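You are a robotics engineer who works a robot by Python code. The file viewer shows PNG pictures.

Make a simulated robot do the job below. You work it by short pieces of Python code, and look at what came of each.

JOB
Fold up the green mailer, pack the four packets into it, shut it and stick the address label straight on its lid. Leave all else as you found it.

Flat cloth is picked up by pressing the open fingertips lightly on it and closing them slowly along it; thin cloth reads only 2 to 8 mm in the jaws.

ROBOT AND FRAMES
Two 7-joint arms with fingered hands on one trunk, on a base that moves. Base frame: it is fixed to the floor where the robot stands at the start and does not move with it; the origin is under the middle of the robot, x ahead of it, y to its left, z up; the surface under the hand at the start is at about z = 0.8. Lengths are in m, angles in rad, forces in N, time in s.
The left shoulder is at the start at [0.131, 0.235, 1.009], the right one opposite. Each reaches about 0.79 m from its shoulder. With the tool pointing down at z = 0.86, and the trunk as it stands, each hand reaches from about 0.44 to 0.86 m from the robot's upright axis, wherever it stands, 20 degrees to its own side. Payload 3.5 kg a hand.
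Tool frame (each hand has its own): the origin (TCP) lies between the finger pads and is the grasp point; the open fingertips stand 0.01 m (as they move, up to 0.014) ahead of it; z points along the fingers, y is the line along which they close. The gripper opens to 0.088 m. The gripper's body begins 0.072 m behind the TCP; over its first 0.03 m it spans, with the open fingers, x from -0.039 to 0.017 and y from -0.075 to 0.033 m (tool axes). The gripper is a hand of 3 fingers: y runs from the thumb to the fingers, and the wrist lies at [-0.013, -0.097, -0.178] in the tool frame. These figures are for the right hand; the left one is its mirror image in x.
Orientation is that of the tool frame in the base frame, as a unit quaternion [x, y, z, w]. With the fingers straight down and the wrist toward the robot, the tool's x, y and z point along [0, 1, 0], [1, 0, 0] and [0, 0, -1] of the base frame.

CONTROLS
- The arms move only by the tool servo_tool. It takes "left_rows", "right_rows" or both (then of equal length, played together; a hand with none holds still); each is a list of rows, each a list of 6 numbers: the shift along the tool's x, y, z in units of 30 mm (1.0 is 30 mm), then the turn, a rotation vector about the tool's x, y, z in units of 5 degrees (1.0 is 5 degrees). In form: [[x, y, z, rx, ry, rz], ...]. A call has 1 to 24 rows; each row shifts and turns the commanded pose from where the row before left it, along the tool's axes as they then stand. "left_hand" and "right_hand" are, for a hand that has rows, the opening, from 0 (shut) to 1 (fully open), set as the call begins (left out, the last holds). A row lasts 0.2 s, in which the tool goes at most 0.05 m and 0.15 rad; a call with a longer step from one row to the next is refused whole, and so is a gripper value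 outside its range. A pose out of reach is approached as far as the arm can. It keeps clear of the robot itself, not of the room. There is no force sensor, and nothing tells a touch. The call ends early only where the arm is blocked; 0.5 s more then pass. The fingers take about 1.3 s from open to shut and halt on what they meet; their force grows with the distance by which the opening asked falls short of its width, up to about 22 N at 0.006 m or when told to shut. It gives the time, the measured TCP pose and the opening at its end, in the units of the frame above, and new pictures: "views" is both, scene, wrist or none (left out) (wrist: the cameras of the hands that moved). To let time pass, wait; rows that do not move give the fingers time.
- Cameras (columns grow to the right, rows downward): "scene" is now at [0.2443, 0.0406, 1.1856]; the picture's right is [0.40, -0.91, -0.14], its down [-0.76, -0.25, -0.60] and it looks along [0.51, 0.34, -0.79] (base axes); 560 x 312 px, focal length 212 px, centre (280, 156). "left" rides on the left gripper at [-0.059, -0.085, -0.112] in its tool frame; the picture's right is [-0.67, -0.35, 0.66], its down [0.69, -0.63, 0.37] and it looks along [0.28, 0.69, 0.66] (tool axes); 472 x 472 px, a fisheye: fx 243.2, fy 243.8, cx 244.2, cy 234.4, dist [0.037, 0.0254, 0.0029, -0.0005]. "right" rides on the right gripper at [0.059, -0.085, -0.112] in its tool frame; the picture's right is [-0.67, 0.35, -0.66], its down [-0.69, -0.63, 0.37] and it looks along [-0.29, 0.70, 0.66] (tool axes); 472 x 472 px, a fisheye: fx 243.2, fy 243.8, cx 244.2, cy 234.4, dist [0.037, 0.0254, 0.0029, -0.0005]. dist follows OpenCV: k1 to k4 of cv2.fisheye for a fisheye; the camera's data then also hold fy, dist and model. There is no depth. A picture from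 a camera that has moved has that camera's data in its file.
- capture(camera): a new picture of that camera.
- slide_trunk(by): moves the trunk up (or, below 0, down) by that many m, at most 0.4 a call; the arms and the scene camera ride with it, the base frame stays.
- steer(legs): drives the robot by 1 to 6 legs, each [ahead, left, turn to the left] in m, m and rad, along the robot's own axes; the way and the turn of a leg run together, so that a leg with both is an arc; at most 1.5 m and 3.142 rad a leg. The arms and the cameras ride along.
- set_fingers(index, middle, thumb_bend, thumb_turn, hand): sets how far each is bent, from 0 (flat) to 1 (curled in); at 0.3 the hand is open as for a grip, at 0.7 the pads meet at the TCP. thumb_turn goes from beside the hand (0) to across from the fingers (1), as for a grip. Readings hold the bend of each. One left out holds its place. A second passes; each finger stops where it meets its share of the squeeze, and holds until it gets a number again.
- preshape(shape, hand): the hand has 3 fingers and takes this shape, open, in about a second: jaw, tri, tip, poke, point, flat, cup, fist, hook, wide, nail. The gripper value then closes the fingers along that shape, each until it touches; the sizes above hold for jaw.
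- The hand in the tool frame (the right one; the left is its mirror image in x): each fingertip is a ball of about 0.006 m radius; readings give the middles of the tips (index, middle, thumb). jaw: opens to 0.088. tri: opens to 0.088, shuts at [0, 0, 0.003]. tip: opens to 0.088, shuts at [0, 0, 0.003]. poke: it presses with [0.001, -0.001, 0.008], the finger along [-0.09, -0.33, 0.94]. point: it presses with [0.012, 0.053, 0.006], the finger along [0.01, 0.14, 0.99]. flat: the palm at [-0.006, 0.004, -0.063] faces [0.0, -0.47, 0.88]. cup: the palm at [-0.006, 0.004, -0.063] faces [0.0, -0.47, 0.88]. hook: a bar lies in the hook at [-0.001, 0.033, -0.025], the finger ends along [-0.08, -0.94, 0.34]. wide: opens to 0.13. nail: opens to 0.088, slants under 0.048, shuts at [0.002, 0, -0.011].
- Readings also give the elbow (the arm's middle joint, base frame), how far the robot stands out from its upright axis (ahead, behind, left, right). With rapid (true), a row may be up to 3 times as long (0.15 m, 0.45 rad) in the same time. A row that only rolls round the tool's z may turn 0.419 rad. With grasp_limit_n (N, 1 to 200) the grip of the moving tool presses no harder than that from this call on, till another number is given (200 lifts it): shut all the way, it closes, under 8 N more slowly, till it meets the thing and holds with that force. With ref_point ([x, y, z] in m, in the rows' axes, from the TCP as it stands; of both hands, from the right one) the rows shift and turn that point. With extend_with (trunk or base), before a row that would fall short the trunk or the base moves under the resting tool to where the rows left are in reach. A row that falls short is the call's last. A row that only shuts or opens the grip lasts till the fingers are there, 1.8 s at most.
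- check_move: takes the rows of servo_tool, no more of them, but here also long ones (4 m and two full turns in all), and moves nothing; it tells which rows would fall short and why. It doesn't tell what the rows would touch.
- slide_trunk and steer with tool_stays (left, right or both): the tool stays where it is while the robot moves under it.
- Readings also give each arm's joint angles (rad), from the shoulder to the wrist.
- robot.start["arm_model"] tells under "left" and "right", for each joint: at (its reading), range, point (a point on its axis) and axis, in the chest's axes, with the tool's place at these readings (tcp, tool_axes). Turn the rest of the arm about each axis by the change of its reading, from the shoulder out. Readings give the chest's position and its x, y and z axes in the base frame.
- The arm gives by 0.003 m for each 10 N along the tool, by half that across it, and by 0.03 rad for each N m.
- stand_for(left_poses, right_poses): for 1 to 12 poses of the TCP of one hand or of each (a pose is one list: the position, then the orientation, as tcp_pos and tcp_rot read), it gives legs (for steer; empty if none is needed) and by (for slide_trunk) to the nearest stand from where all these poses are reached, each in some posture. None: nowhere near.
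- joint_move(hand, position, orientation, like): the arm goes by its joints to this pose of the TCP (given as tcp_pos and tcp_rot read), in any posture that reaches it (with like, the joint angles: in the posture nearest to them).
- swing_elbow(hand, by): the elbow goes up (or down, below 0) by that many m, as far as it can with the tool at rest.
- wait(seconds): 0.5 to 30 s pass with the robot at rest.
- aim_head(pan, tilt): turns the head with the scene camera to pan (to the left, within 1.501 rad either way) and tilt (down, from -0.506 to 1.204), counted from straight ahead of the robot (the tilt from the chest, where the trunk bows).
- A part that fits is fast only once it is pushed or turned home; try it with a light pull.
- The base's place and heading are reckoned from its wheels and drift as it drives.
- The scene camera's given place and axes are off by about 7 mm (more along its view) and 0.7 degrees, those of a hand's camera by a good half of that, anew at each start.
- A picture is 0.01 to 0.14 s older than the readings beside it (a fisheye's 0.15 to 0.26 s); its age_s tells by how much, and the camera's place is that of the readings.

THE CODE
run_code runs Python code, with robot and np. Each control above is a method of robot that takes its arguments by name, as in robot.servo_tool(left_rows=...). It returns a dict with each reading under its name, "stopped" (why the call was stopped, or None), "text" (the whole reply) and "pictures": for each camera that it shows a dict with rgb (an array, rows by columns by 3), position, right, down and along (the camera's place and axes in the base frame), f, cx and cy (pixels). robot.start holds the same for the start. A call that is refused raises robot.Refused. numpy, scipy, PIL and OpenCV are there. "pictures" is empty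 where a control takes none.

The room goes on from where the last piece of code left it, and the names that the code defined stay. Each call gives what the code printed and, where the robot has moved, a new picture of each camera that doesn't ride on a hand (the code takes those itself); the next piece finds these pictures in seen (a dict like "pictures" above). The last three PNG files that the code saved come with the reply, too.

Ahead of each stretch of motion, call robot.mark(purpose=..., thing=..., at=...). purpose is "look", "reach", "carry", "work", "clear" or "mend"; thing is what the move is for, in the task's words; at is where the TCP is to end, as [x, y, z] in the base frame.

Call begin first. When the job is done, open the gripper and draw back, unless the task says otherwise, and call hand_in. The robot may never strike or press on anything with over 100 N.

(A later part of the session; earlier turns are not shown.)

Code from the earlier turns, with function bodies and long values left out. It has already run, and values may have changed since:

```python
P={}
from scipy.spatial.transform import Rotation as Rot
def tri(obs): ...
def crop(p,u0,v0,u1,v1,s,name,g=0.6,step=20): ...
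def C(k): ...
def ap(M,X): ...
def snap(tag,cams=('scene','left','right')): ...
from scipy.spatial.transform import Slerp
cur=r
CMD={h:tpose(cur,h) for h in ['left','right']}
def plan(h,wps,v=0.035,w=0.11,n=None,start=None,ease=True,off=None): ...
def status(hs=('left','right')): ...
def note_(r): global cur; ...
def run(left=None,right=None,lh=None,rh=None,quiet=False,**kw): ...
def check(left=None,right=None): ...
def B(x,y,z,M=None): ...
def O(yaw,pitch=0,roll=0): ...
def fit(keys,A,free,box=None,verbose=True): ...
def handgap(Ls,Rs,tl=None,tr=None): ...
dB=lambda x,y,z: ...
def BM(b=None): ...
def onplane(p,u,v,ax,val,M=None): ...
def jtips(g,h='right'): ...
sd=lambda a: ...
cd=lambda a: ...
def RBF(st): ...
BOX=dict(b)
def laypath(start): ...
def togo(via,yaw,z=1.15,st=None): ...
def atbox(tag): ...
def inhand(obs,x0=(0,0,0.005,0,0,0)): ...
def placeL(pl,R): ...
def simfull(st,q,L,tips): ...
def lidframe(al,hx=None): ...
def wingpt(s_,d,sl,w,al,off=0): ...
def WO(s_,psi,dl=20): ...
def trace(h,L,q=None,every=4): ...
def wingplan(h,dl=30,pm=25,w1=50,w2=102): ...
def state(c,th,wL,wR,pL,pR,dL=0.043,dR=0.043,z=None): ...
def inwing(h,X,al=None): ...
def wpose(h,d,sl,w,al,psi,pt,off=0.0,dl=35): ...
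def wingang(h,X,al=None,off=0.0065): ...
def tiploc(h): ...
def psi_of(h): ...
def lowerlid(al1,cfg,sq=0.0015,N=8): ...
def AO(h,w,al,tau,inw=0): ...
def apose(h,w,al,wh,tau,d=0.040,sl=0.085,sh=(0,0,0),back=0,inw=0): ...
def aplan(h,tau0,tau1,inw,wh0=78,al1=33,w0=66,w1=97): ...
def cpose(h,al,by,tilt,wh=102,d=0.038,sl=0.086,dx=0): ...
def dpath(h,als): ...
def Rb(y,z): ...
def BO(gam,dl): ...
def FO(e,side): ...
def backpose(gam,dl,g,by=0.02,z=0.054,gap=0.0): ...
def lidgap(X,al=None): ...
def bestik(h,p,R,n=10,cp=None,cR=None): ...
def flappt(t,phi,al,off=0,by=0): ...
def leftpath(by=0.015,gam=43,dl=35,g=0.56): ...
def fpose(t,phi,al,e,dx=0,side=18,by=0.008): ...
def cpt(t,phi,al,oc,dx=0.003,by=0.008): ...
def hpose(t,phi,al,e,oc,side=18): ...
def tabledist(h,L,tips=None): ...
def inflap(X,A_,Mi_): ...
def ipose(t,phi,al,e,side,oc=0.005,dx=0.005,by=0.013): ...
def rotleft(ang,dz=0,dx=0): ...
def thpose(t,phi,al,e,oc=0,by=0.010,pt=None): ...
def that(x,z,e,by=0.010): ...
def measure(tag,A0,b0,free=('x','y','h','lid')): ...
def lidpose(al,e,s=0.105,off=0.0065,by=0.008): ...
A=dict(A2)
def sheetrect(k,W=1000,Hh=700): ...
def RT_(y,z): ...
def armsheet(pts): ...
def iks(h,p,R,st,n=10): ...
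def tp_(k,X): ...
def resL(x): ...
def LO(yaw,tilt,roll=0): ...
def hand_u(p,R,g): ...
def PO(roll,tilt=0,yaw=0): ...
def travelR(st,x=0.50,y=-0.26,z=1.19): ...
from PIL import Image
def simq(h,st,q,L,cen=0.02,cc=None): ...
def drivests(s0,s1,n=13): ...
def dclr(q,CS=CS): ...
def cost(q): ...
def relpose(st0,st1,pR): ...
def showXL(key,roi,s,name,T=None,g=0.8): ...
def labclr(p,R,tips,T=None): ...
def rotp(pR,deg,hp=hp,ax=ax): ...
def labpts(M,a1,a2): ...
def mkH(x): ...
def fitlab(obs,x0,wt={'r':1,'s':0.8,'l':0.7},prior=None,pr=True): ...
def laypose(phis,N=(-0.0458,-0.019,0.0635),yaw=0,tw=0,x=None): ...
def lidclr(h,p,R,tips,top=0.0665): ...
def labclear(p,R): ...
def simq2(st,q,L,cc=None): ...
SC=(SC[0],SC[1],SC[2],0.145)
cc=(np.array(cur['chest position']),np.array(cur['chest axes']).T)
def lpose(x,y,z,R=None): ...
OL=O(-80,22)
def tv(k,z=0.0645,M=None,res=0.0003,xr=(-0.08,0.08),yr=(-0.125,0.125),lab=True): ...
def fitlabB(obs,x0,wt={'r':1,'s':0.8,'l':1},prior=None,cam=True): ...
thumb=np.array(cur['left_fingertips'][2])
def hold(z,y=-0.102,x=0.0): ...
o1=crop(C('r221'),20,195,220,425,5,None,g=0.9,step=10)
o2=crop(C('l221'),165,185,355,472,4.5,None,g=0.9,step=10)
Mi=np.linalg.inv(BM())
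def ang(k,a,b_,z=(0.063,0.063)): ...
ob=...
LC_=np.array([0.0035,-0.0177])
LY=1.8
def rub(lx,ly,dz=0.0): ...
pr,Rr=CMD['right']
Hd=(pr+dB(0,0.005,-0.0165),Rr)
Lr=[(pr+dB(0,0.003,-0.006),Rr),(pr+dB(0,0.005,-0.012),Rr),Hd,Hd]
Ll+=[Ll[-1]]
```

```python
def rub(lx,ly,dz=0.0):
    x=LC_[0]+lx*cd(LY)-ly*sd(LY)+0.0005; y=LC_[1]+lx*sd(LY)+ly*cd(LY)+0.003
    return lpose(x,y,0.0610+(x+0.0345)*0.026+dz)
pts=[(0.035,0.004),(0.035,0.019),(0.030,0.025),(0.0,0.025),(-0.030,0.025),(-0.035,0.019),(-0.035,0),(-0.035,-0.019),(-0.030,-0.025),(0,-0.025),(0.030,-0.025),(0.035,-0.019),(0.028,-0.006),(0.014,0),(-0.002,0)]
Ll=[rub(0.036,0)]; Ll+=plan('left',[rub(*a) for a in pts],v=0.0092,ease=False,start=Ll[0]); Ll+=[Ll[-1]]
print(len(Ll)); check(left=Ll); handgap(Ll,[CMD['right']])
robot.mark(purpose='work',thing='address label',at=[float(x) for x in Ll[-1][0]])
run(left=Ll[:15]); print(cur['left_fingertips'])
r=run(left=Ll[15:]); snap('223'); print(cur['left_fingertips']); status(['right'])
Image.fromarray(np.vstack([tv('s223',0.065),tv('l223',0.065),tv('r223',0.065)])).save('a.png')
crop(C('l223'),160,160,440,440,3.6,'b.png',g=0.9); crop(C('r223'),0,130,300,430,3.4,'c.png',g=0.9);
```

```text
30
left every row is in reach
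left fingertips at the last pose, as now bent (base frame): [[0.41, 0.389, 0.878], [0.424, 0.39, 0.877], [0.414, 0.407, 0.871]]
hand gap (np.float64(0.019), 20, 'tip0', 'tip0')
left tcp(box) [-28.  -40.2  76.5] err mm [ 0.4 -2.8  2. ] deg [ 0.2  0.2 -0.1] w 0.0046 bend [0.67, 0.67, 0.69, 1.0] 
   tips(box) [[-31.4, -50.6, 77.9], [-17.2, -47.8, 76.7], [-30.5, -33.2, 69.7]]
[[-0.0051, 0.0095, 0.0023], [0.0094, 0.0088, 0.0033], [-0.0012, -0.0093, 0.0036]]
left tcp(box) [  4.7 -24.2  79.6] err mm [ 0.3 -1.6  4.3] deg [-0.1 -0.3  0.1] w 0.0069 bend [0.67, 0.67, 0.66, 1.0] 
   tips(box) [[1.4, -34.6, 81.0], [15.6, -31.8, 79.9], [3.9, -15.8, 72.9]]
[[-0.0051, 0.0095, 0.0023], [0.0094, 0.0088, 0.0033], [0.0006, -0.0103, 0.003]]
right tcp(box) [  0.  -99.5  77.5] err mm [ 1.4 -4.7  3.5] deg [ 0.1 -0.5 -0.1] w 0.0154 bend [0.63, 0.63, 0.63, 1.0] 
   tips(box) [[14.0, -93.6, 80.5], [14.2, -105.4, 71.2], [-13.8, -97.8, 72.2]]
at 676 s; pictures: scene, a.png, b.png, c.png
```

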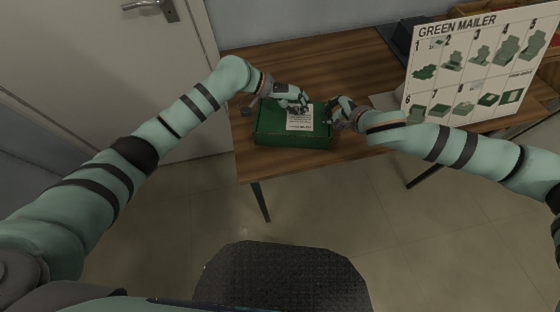

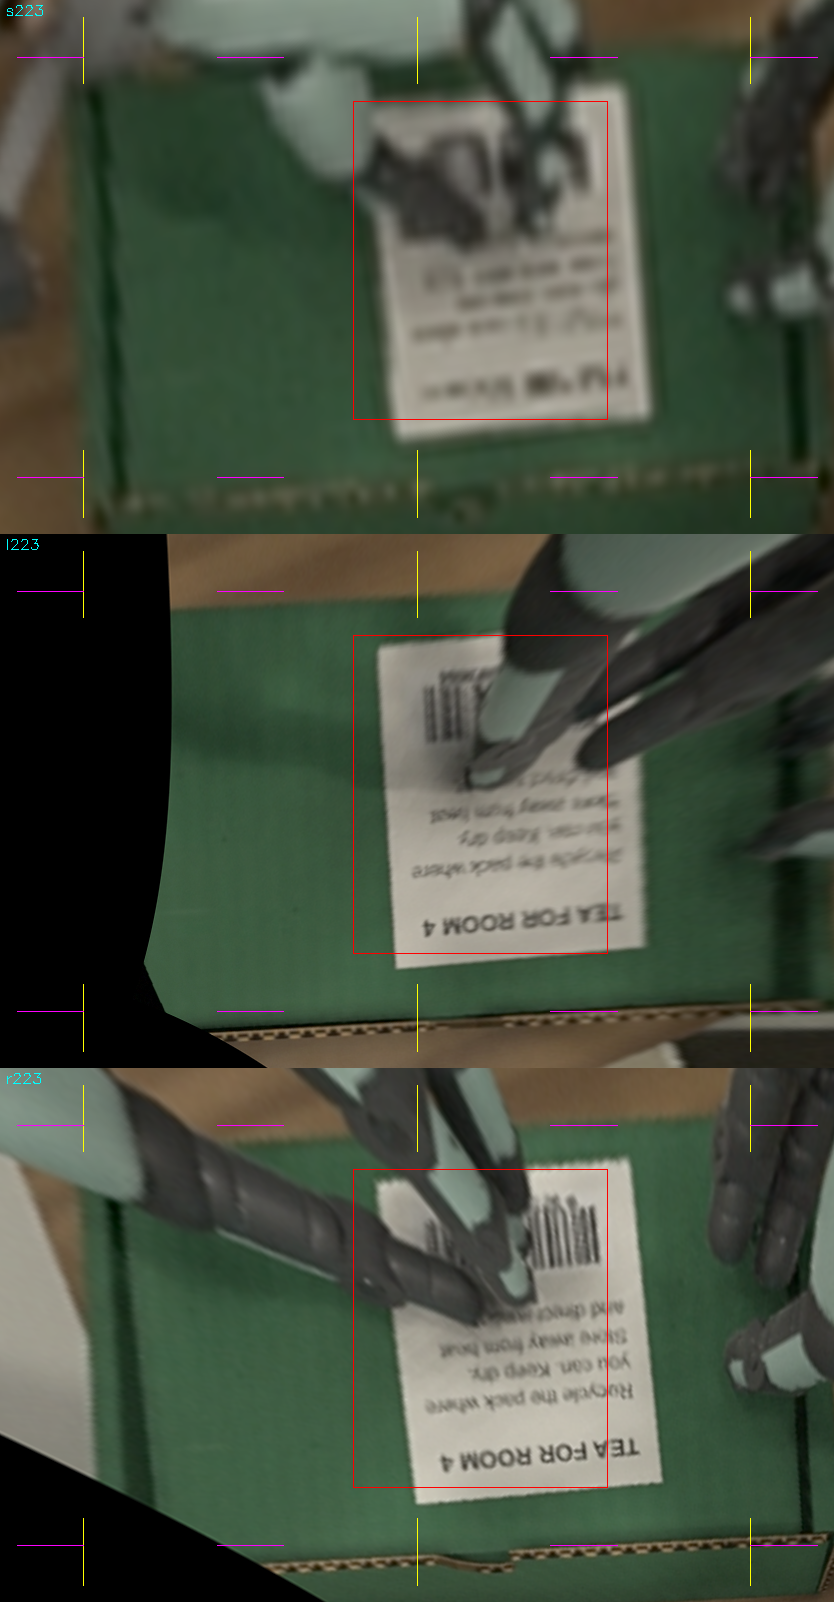

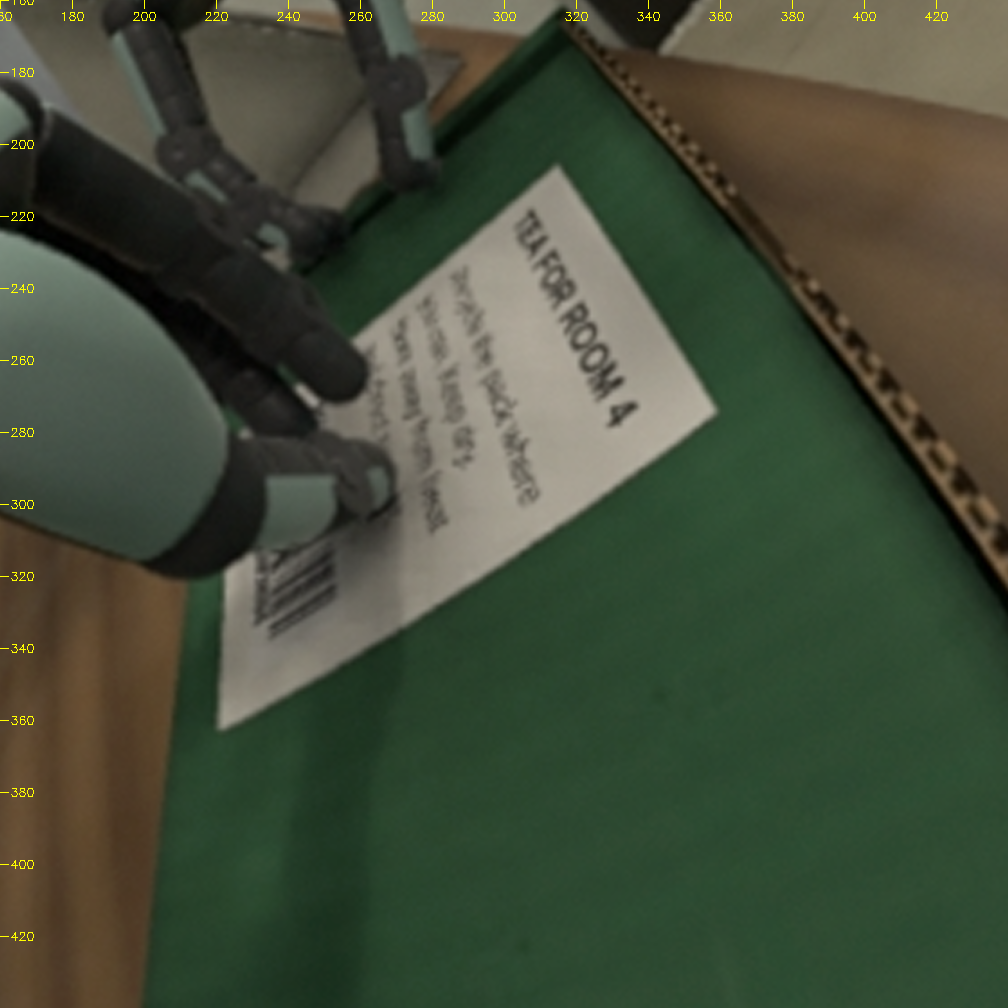

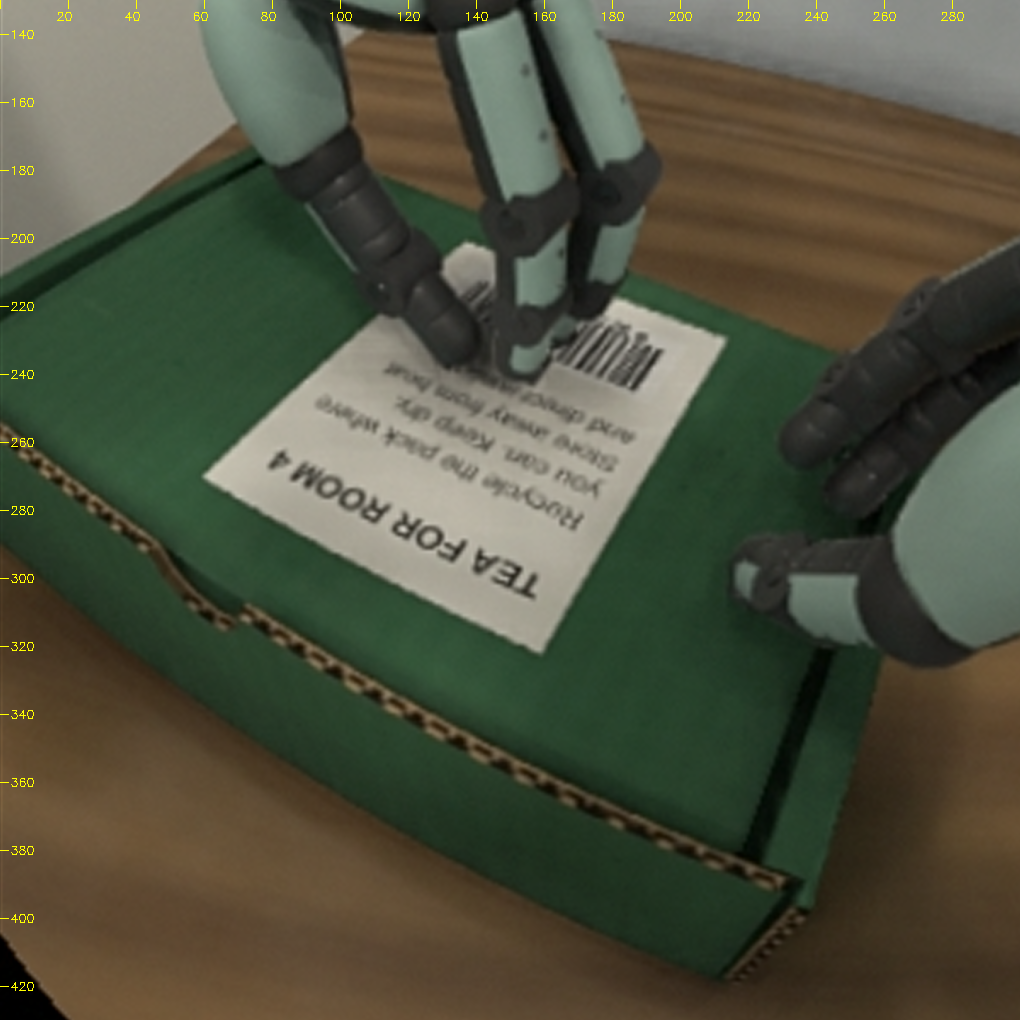

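```python
M_old=BM()
b,_=fit(['s223','l223','r223'],A,['x','y','h'],box=dict(BOX,x=BOX['x']-0.005,y=BOX['y']-0.012,h=BOX['h']+3)); BOX.update(x=b['x'],y=b['y'],h=b['h']); Mi=np.linalg.inv(BM()); print((np.linalg.inv(M_old)@BM())[:3,3].round(4))
ob=[('r223','NL',59.5,270.3),('r223','NR',159.5,322.3),('r223','ER',214,229),('r223','EL',137,200.5),('l223','NL',359.3,274.2),('l223','NR',314.8,205.6),('l223','EL',220.3,363)]
Ml,xb=fitlabB(ob,np.array([50,-17,68,0,2,0,0,0.]),prior=np.array([0,0,0,0,0,0,0.5,0.5]))
print('r label front',ang('r223',(59.5,270.3),(159.5,322.3)),'wall front',ang('r223',(2,257),(229,390)))
status()
def rub(lx,ly,dz=0.0):
    x=LC_[0]+lx*cd(LY)-ly*sd(LY)+0.0005; y=LC_[1]+lx*sd(LY)+ly*cd(LY)+0.002
    return lpose(x,y,0.0606+(x+0.0345)*0.026+dz)
pl,Rl_=CMD['left']; Ll=[(pl+[0,0,0.006],Rl_),(pl+dB(0.005,-0.006,0.011),Rl_),(pl+dB(0.018,-0.022,0.013),Rl_)]
for i,lx in enumerate((0.032,0.0,-0.032)):
    Ll+=[rub(lx,-0.027,0.009),rub(lx,-0.027,0.002),rub(lx,-0.027),rub(lx,-0.027),rub(lx,-0.027,0.007)]
    if i<2: Ll+=[rub(lx-0.016,-0.027,0.012)]
print(len(Ll))
pr,Rr=CMD['right']; ML=RBF(SC)
Rend=(B(-0.10,-0.19,0.21),Slerp([0,1],Rot.from_matrix([Rr,O(35,15)]))([0.6]).as_matrix()[0])
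Lr=plan('right',[(pr+dB(0,-0.004,0.022),Rr),(pr+dB(-0.02,-0.035,0.07),Rr),Rend],v=0.02,w=0.1)
print(len(Lr),simq2(SC,np.array(cur['right_joint angles']),Lr,cc=cc)[:4]); check(left=Ll,right=Lr); handgap(Ll,Lr); handgap(Ll,Lr,tr=jtips(1.0)); print([lidclr('right',*x,jtips(1.0))[0] for x in Lr])
```

```text
{'x': 0.4082, 'y': 0.4131, 'h': -4.2} sens [6.82 3.96 7.26]
[-0.0025 -0.012   0.    ]
E mm [ 50.7 -16.6  65.8] twist 0.3 phi1 2.3 yaw 2.2 a -0.0 0.0 cam [-0.2  0.1  0.3  0.2 -0.1 -0.3] maxres 0.3
{'K1': [18.9, -17.8, 64.5], 'K2': [-12.9, -19.1, 63.2], 'N': [-44.7, -20.3, 61.9], 'NL': [-46.1, 17.8, 61.7], 'NR': [-43.2, -58.4, 62.0]}
r label front (2.1, [-46.5, 16.3], [-43.7, -59.0]) wall front (-0.2, [-63.2, 60.7], [-63.6, -107.4])
left tcp(box) [  6.5 -12.6  79.6] err mm [ 0.2 -1.6  4.3] deg [-0.1 -0.3  0.1] w 0.0069 bend [0.67, 0.67, 0.66, 1.0] 
   tips(box) [[2.6, -22.8, 81.0], [17.0, -20.8, 79.9], [6.1, -4.2, 72.9]]
right tcp(box) [ -2.1 -87.6  77.5] err mm [ 1.2 -4.8  3.5] deg [ 0.1 -0.5 -0.1] w 0.0154 bend [0.63, 0.63, 0.63, 1.0] 
   tips(box) [[12.1, -82.4, 80.5], [11.7, -94.2, 71.2], [-15.9, -85.1, 72.2]]
20
12 (array([ 1.12908527,  1.59720631, -1.08880742,  2.41650958,  1.00548538,
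       -0.74632559,  1.4453337 ]), 0.1, 0.0, 0.15)
left every row is in reach
left fingertips at the last pose, as now bent (base frame): [[0.376, 0.351, 0.884], [0.39, 0.351, 0.883], [0.38, 0.37, 0.877]]
right every row is in reach
right fingertips at the last pose, as now bent (base frame): [[0.307, 0.237, 1.013], [0.311, 0.223, 1.009], [0.282, 0.225, 1.004]]
hand gap (np.float64(0.033), 2, 'f0', 'tip0')
hand gap (np.float64(0.028), 2, 'f1', 'tip0')
[-0.0014, 0.0138, 0.031, 0.0469, 0.0614, 0.076, 0.0925, 0.1102, 0.1288, 0.1464, 0.1551, 0.1592]
at 676 s; pictures: scene
```

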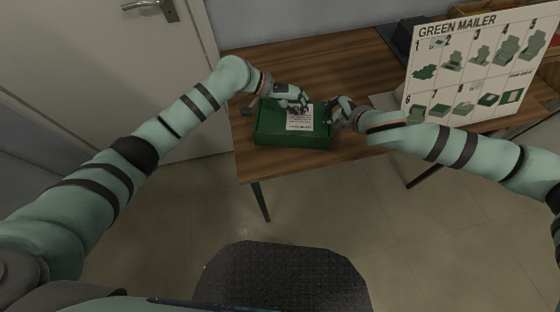

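```python
Rend=(B(-0.035,-0.165,0.185),Rr)
Lr=[(pr+dB(0,-0.001,0.010),Rr)]; Lr+=plan('right',[(pr+dB(-0.005,-0.02,0.05),Rr),Rend],v=0.02,w=0.1,start=Lr[0])
print(len(Lr),simq2(SC,np.array(cur['right_joint angles']),Lr,cc=cc)[:4]); check(right=Lr); handgap(Ll,Lr,tr=jtips(1.0))
Ld_=Ll[:-1]
robot.mark(purpose='work',thing='address label',at=[float(x) for x in Ld_[-1][0]])
r=run(left=Ld_,right=Lr,rh=1.0); snap('224'); print(cur['left_fingertips'])
Image.fromarray(np.vstack([tv('s224',0.065),tv('l224',0.065),tv('r224',0.065)])).save('a.png')
Image.fromarray(np.hstack([P['l224']['rgb'],P['r224']['rgb']])).resize((1888,944),Image.LANCZOS).save('b.png')
```

```text
10 (array([ 1.01871812,  1.33442214, -1.00669399,  2.20056745,  0.89481774,
       -0.8539271 ,  1.88174854]), 0.31, 0.0, 0.129)
right every row is in reach
right fingertips at the last pose, as now bent (base frame): [[0.377, 0.252, 0.989], [0.376, 0.24, 0.98], [0.348, 0.251, 0.981]]
hand gap (np.float64(0.02), 3, 'f1', 'tip0')
left tcp(box) [-24.7 -53.9  76.8] err mm [ 0.5 -2.3  2.6] deg [-0.1 -0.2  0.1] w 0.0055 bend [0.67, 0.67, 0.68, 1.0] 
   tips(box) [[-28.6, -64.1, 78.2], [-14.2, -62.1, 77.1], [-25.8, -46.0, 71.6]]
right tcp(box) [ -34.9 -168.8  184.6] err mm [ 0.1 -3.8 -0.4] deg [ 0.2 -0.1 -0.1] w 0.0829 bend [0.3, 0.3, 0.34, 0.97] 
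   tips(box) [[13.8, -165.5, 194.3], [16.3, -177.2, 184.3], [-84.7, -166.3, 175.2]]
[[-0.0051, 0.0095, 0.0023], [0.0094, 0.0088, 0.0033], [-0.0001, -0.0094, 0.0018]]
at 680 s; pictures: scene, a.png, b.png
```

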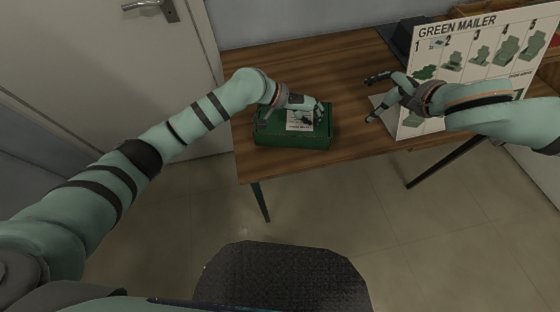

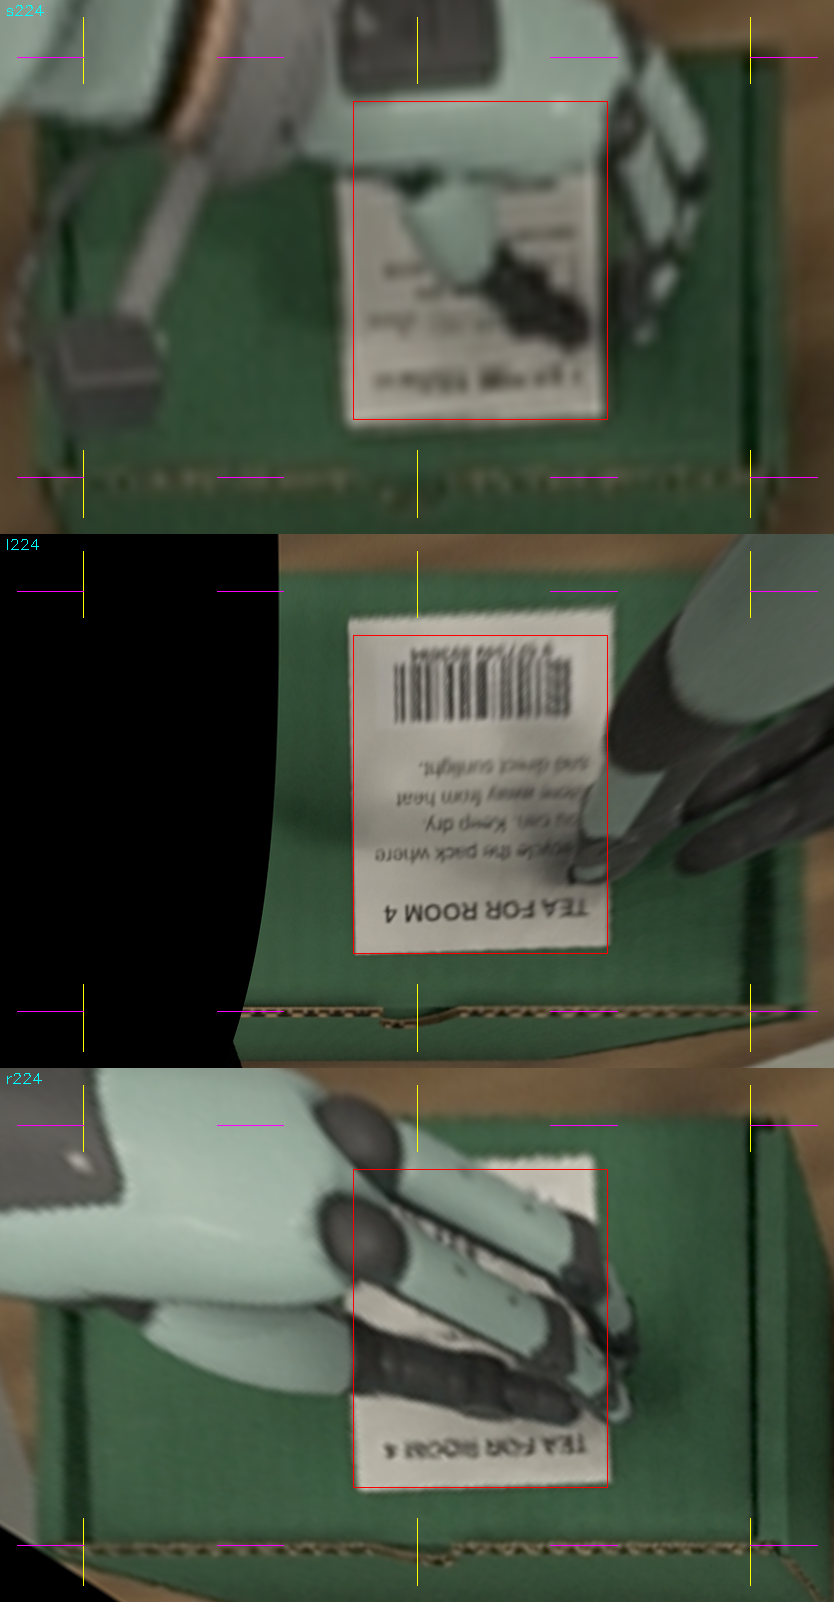

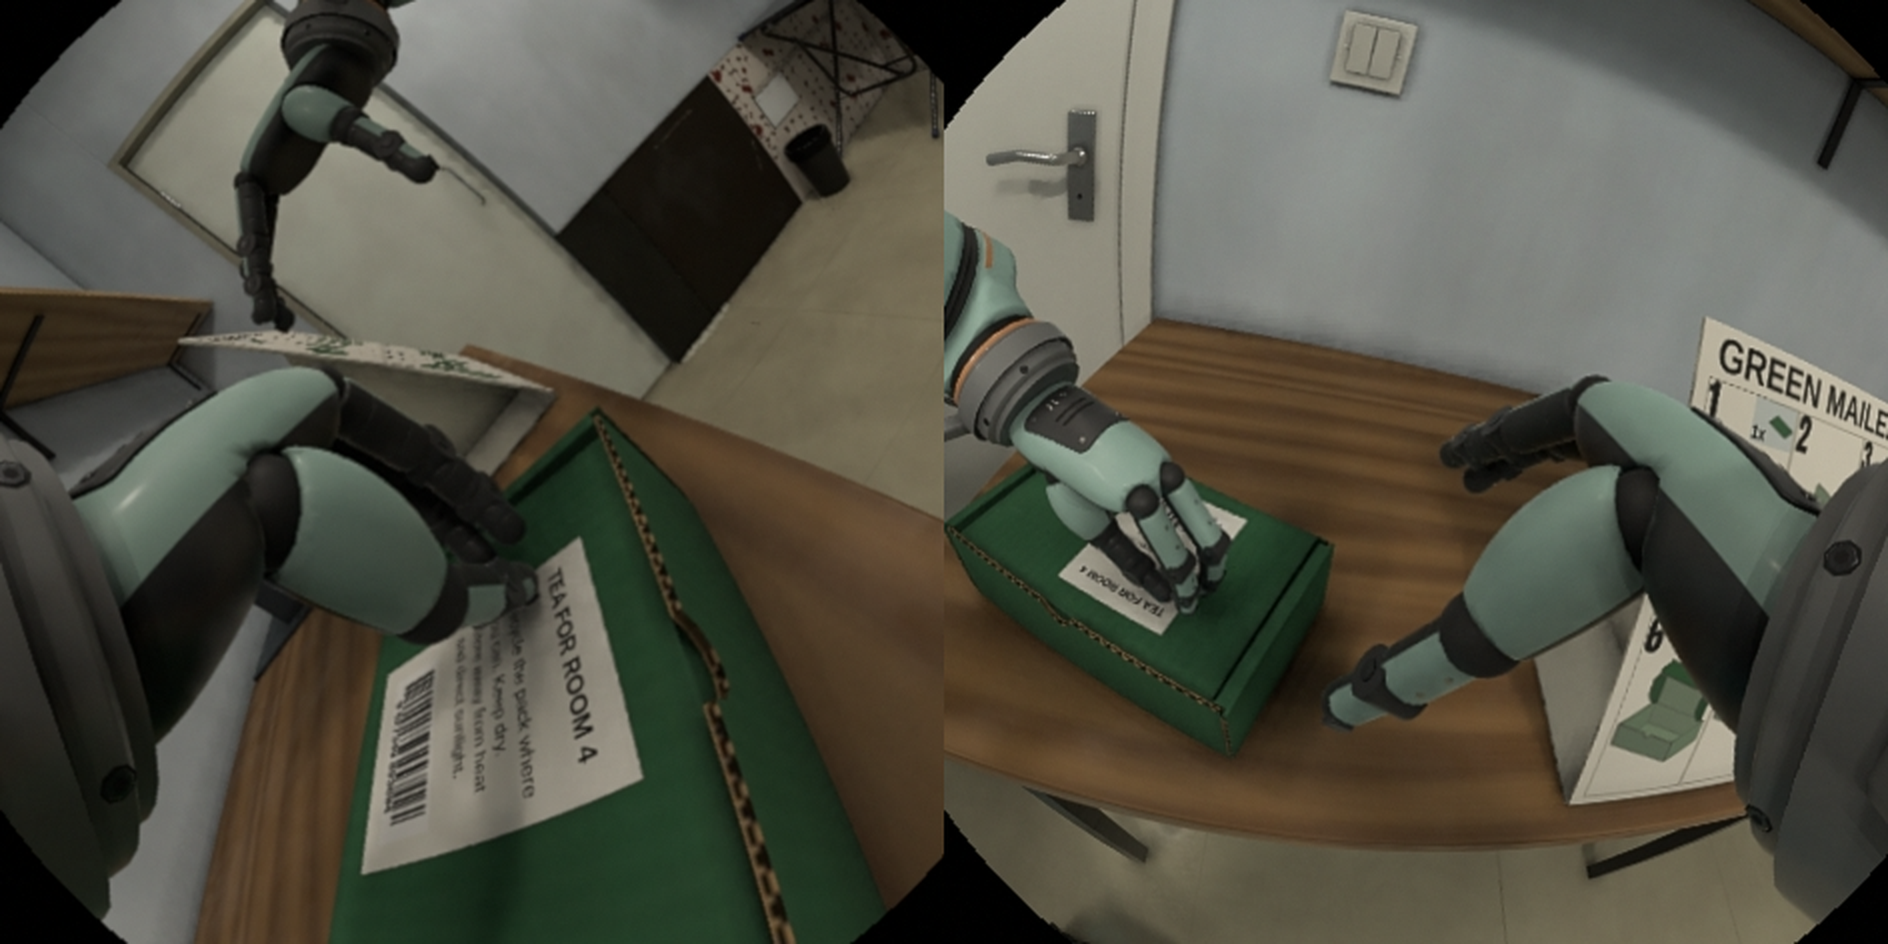

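```python
pl,Rl_=CMD['left']; Lend=(B(-0.04,0.15,0.195),Rl_)
Ll=[(pl+[0,0,0.014],Rl_)]; Ll+=plan('left',[(pl+dB(0,0.02,0.06),Rl_),Lend],v=0.03,start=Ll[0])
check(left=Ll); print([lidclr('left',*x,jtips(1.0,'left'))[0] for x in Ll])
robot.mark(purpose='clear',thing='green mailer with address label',at=[float(x) for x in Lend[0]])
r=run(left=Ll,lh=1.0); note_(robot.wait(seconds=1.5)); snap('225')
Image.fromarray(np.vstack([tv('s225',0.065),tv('l225',0.065),tv('r225',0.065)])).save('a.png')
Image.fromarray(np.hstack([P['l225']['rgb'],P['r225']['rgb']])).resize((1888,944),Image.LANCZOS).save('b.png')
Image.fromarray(P['s225']['rgb']).resize((1680,936),Image.LANCZOS).save('c.png')
b,A9=fit(['s225','l225','r225'],A,['x','y','h'],box=BOX); print(A)
```

```text
left every row is in reach
left fingertips at the last pose, as now bent (base frame): [[0.376, 0.553, 0.998], [0.39, 0.553, 0.997], [0.38, 0.57, 0.992]]
[-0.0057, 0.0065, 0.0294, 0.0471, 0.0611, 0.0737, 0.0845, 0.0931, 0.1056, 0.1209, 0.1301]
left tcp(box) [-38.1 149.  196.3] err mm [ 1.9 -1.   1.3] deg [-0.2 -0.2  0.1] w 0.0811 bend [0.3, 0.3, 0.33, 0.97] 
   tips(box) [[-37.1, 101.7, 212.7], [-23.6, 102.7, 212.3], [-43.1, 193.9, 175.9]]
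{'x': 0.4079, 'y': 0.4142, 'h': -4.2} sens [4.06 3.21 4.85]
{'F': 91, 'B': 89, 'lid': 91, 'flap': 90, 'eFL': 88, 'eFR': 88, 'eBL': 88, 'eBR': 87.62436253814062, 'wL': 90, 'wR': 90, 'oL': 89, 'oR': 89, 'sL': 90, 'sR': 90, 'iL': 90, 'iR': 90}
at 685 s; pictures: scene, a.png, b.png, c.png
```

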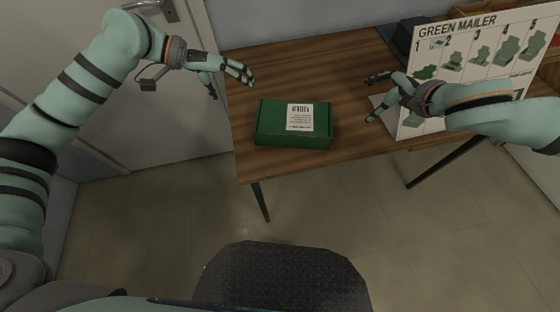

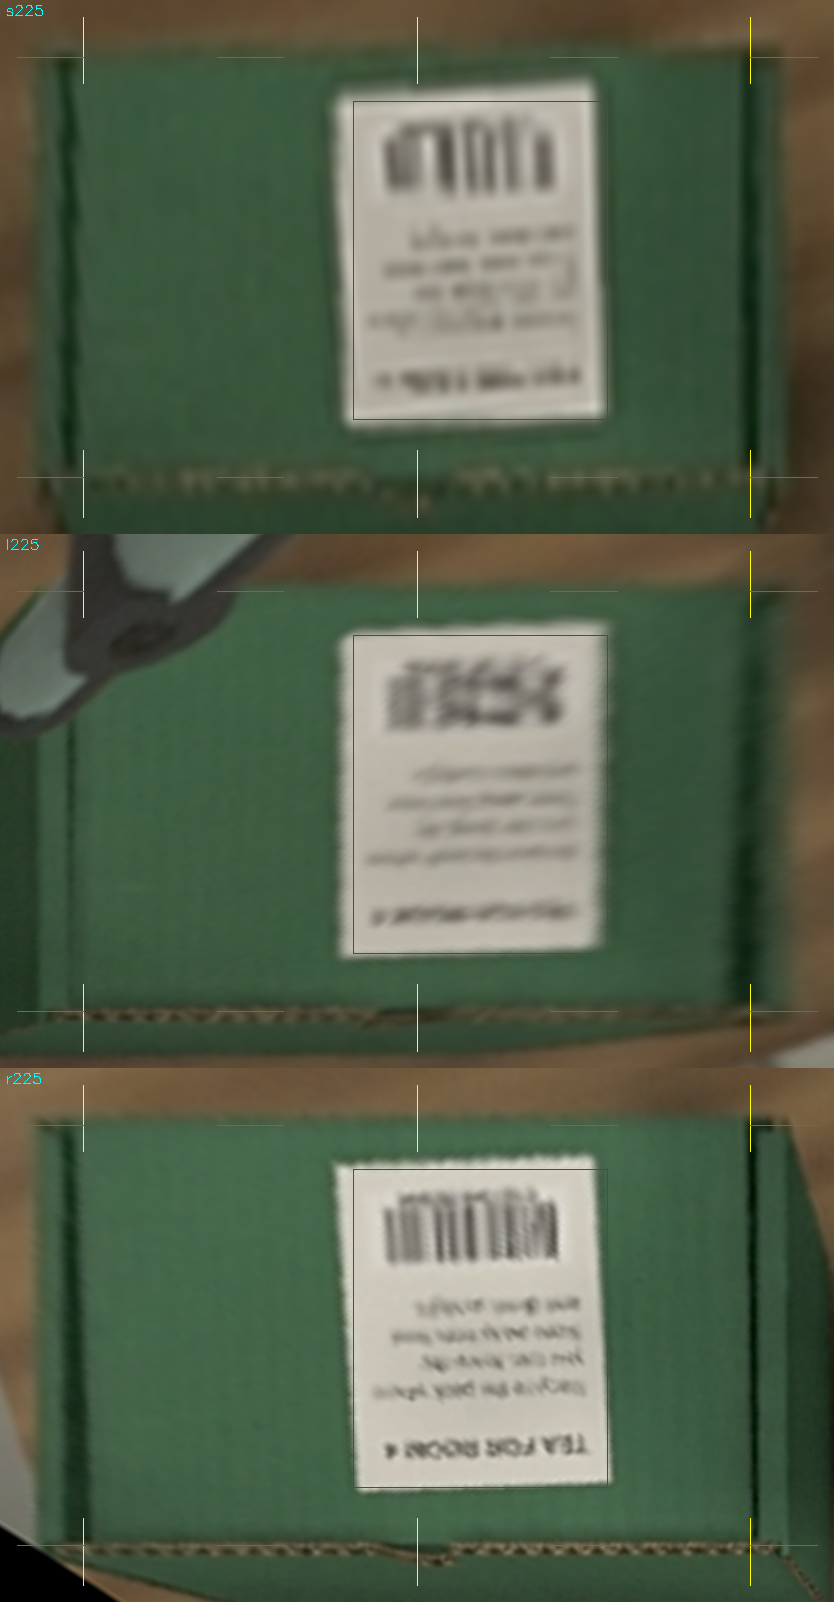

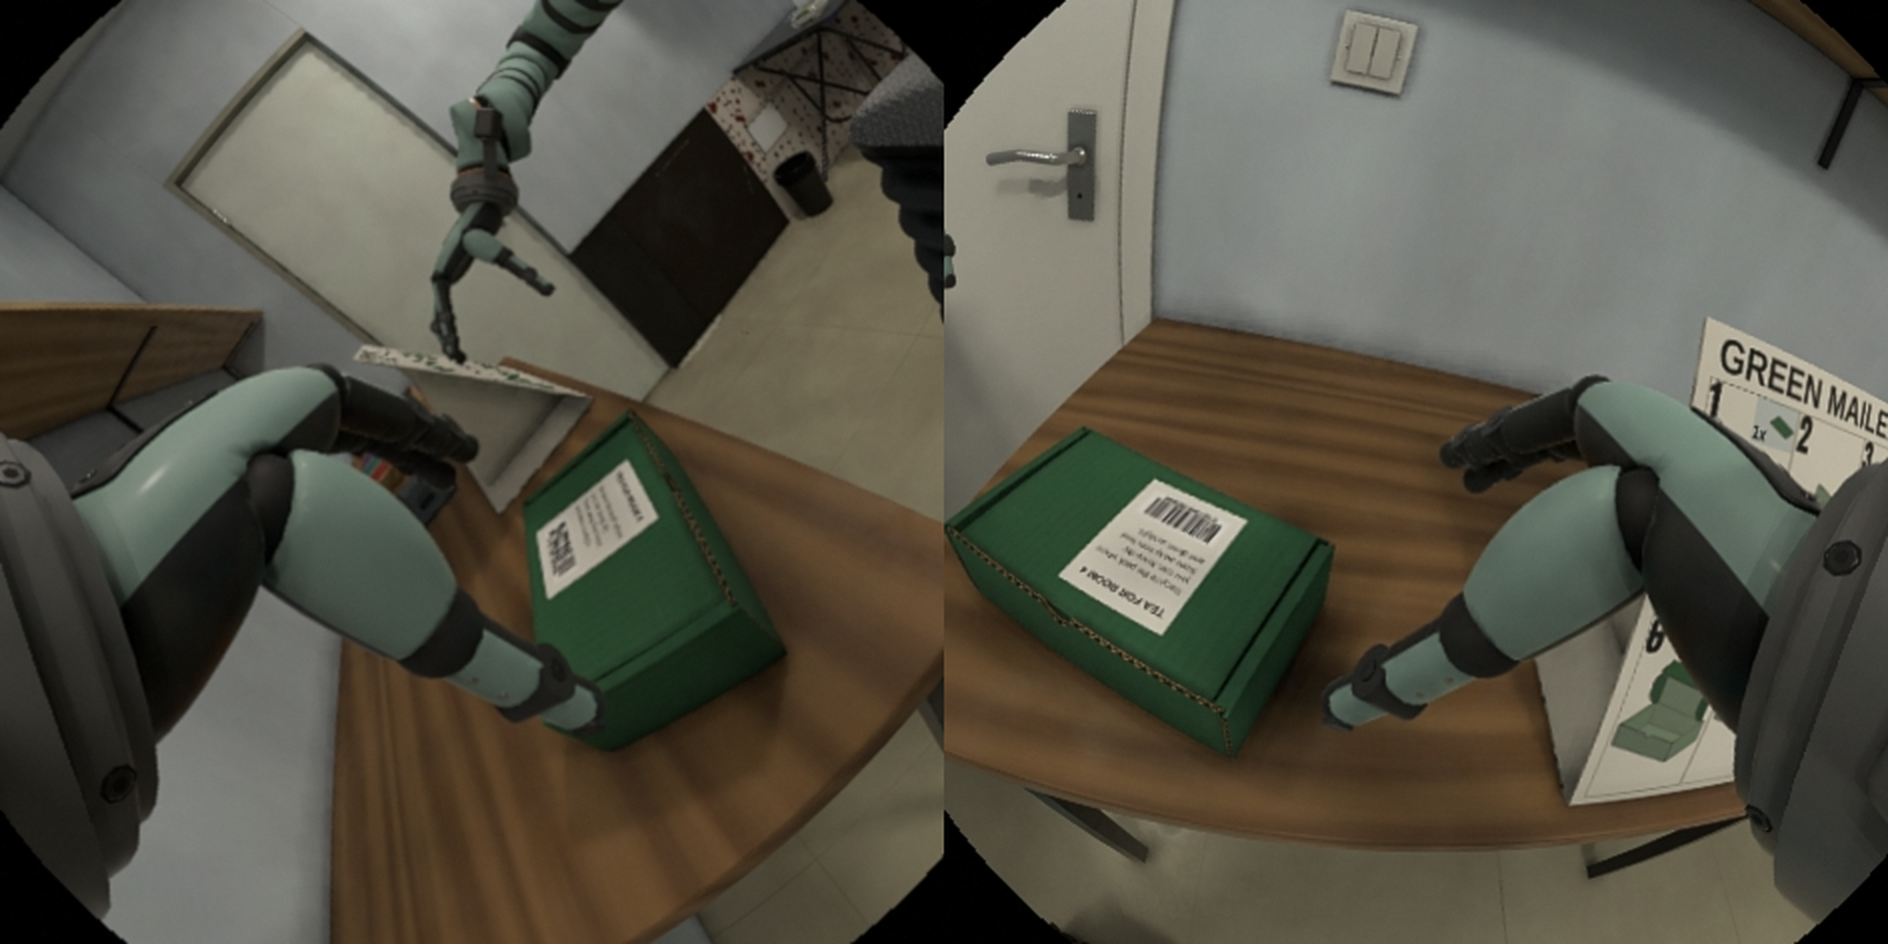

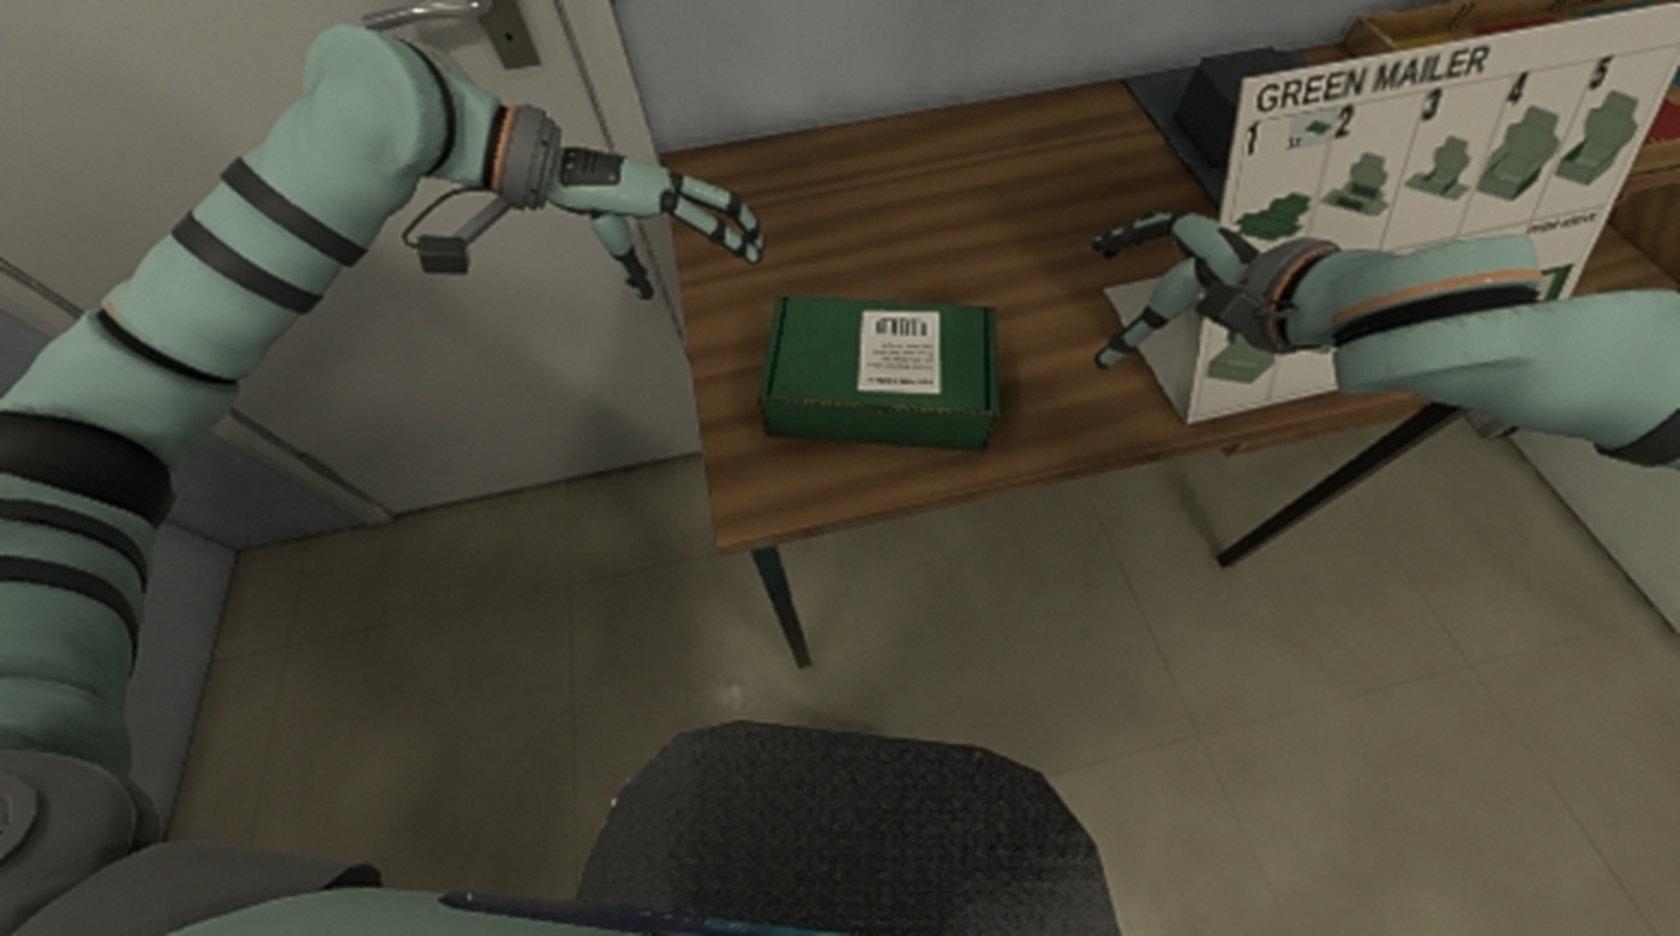

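Request:
hand_in()

```text
Handed in.
```

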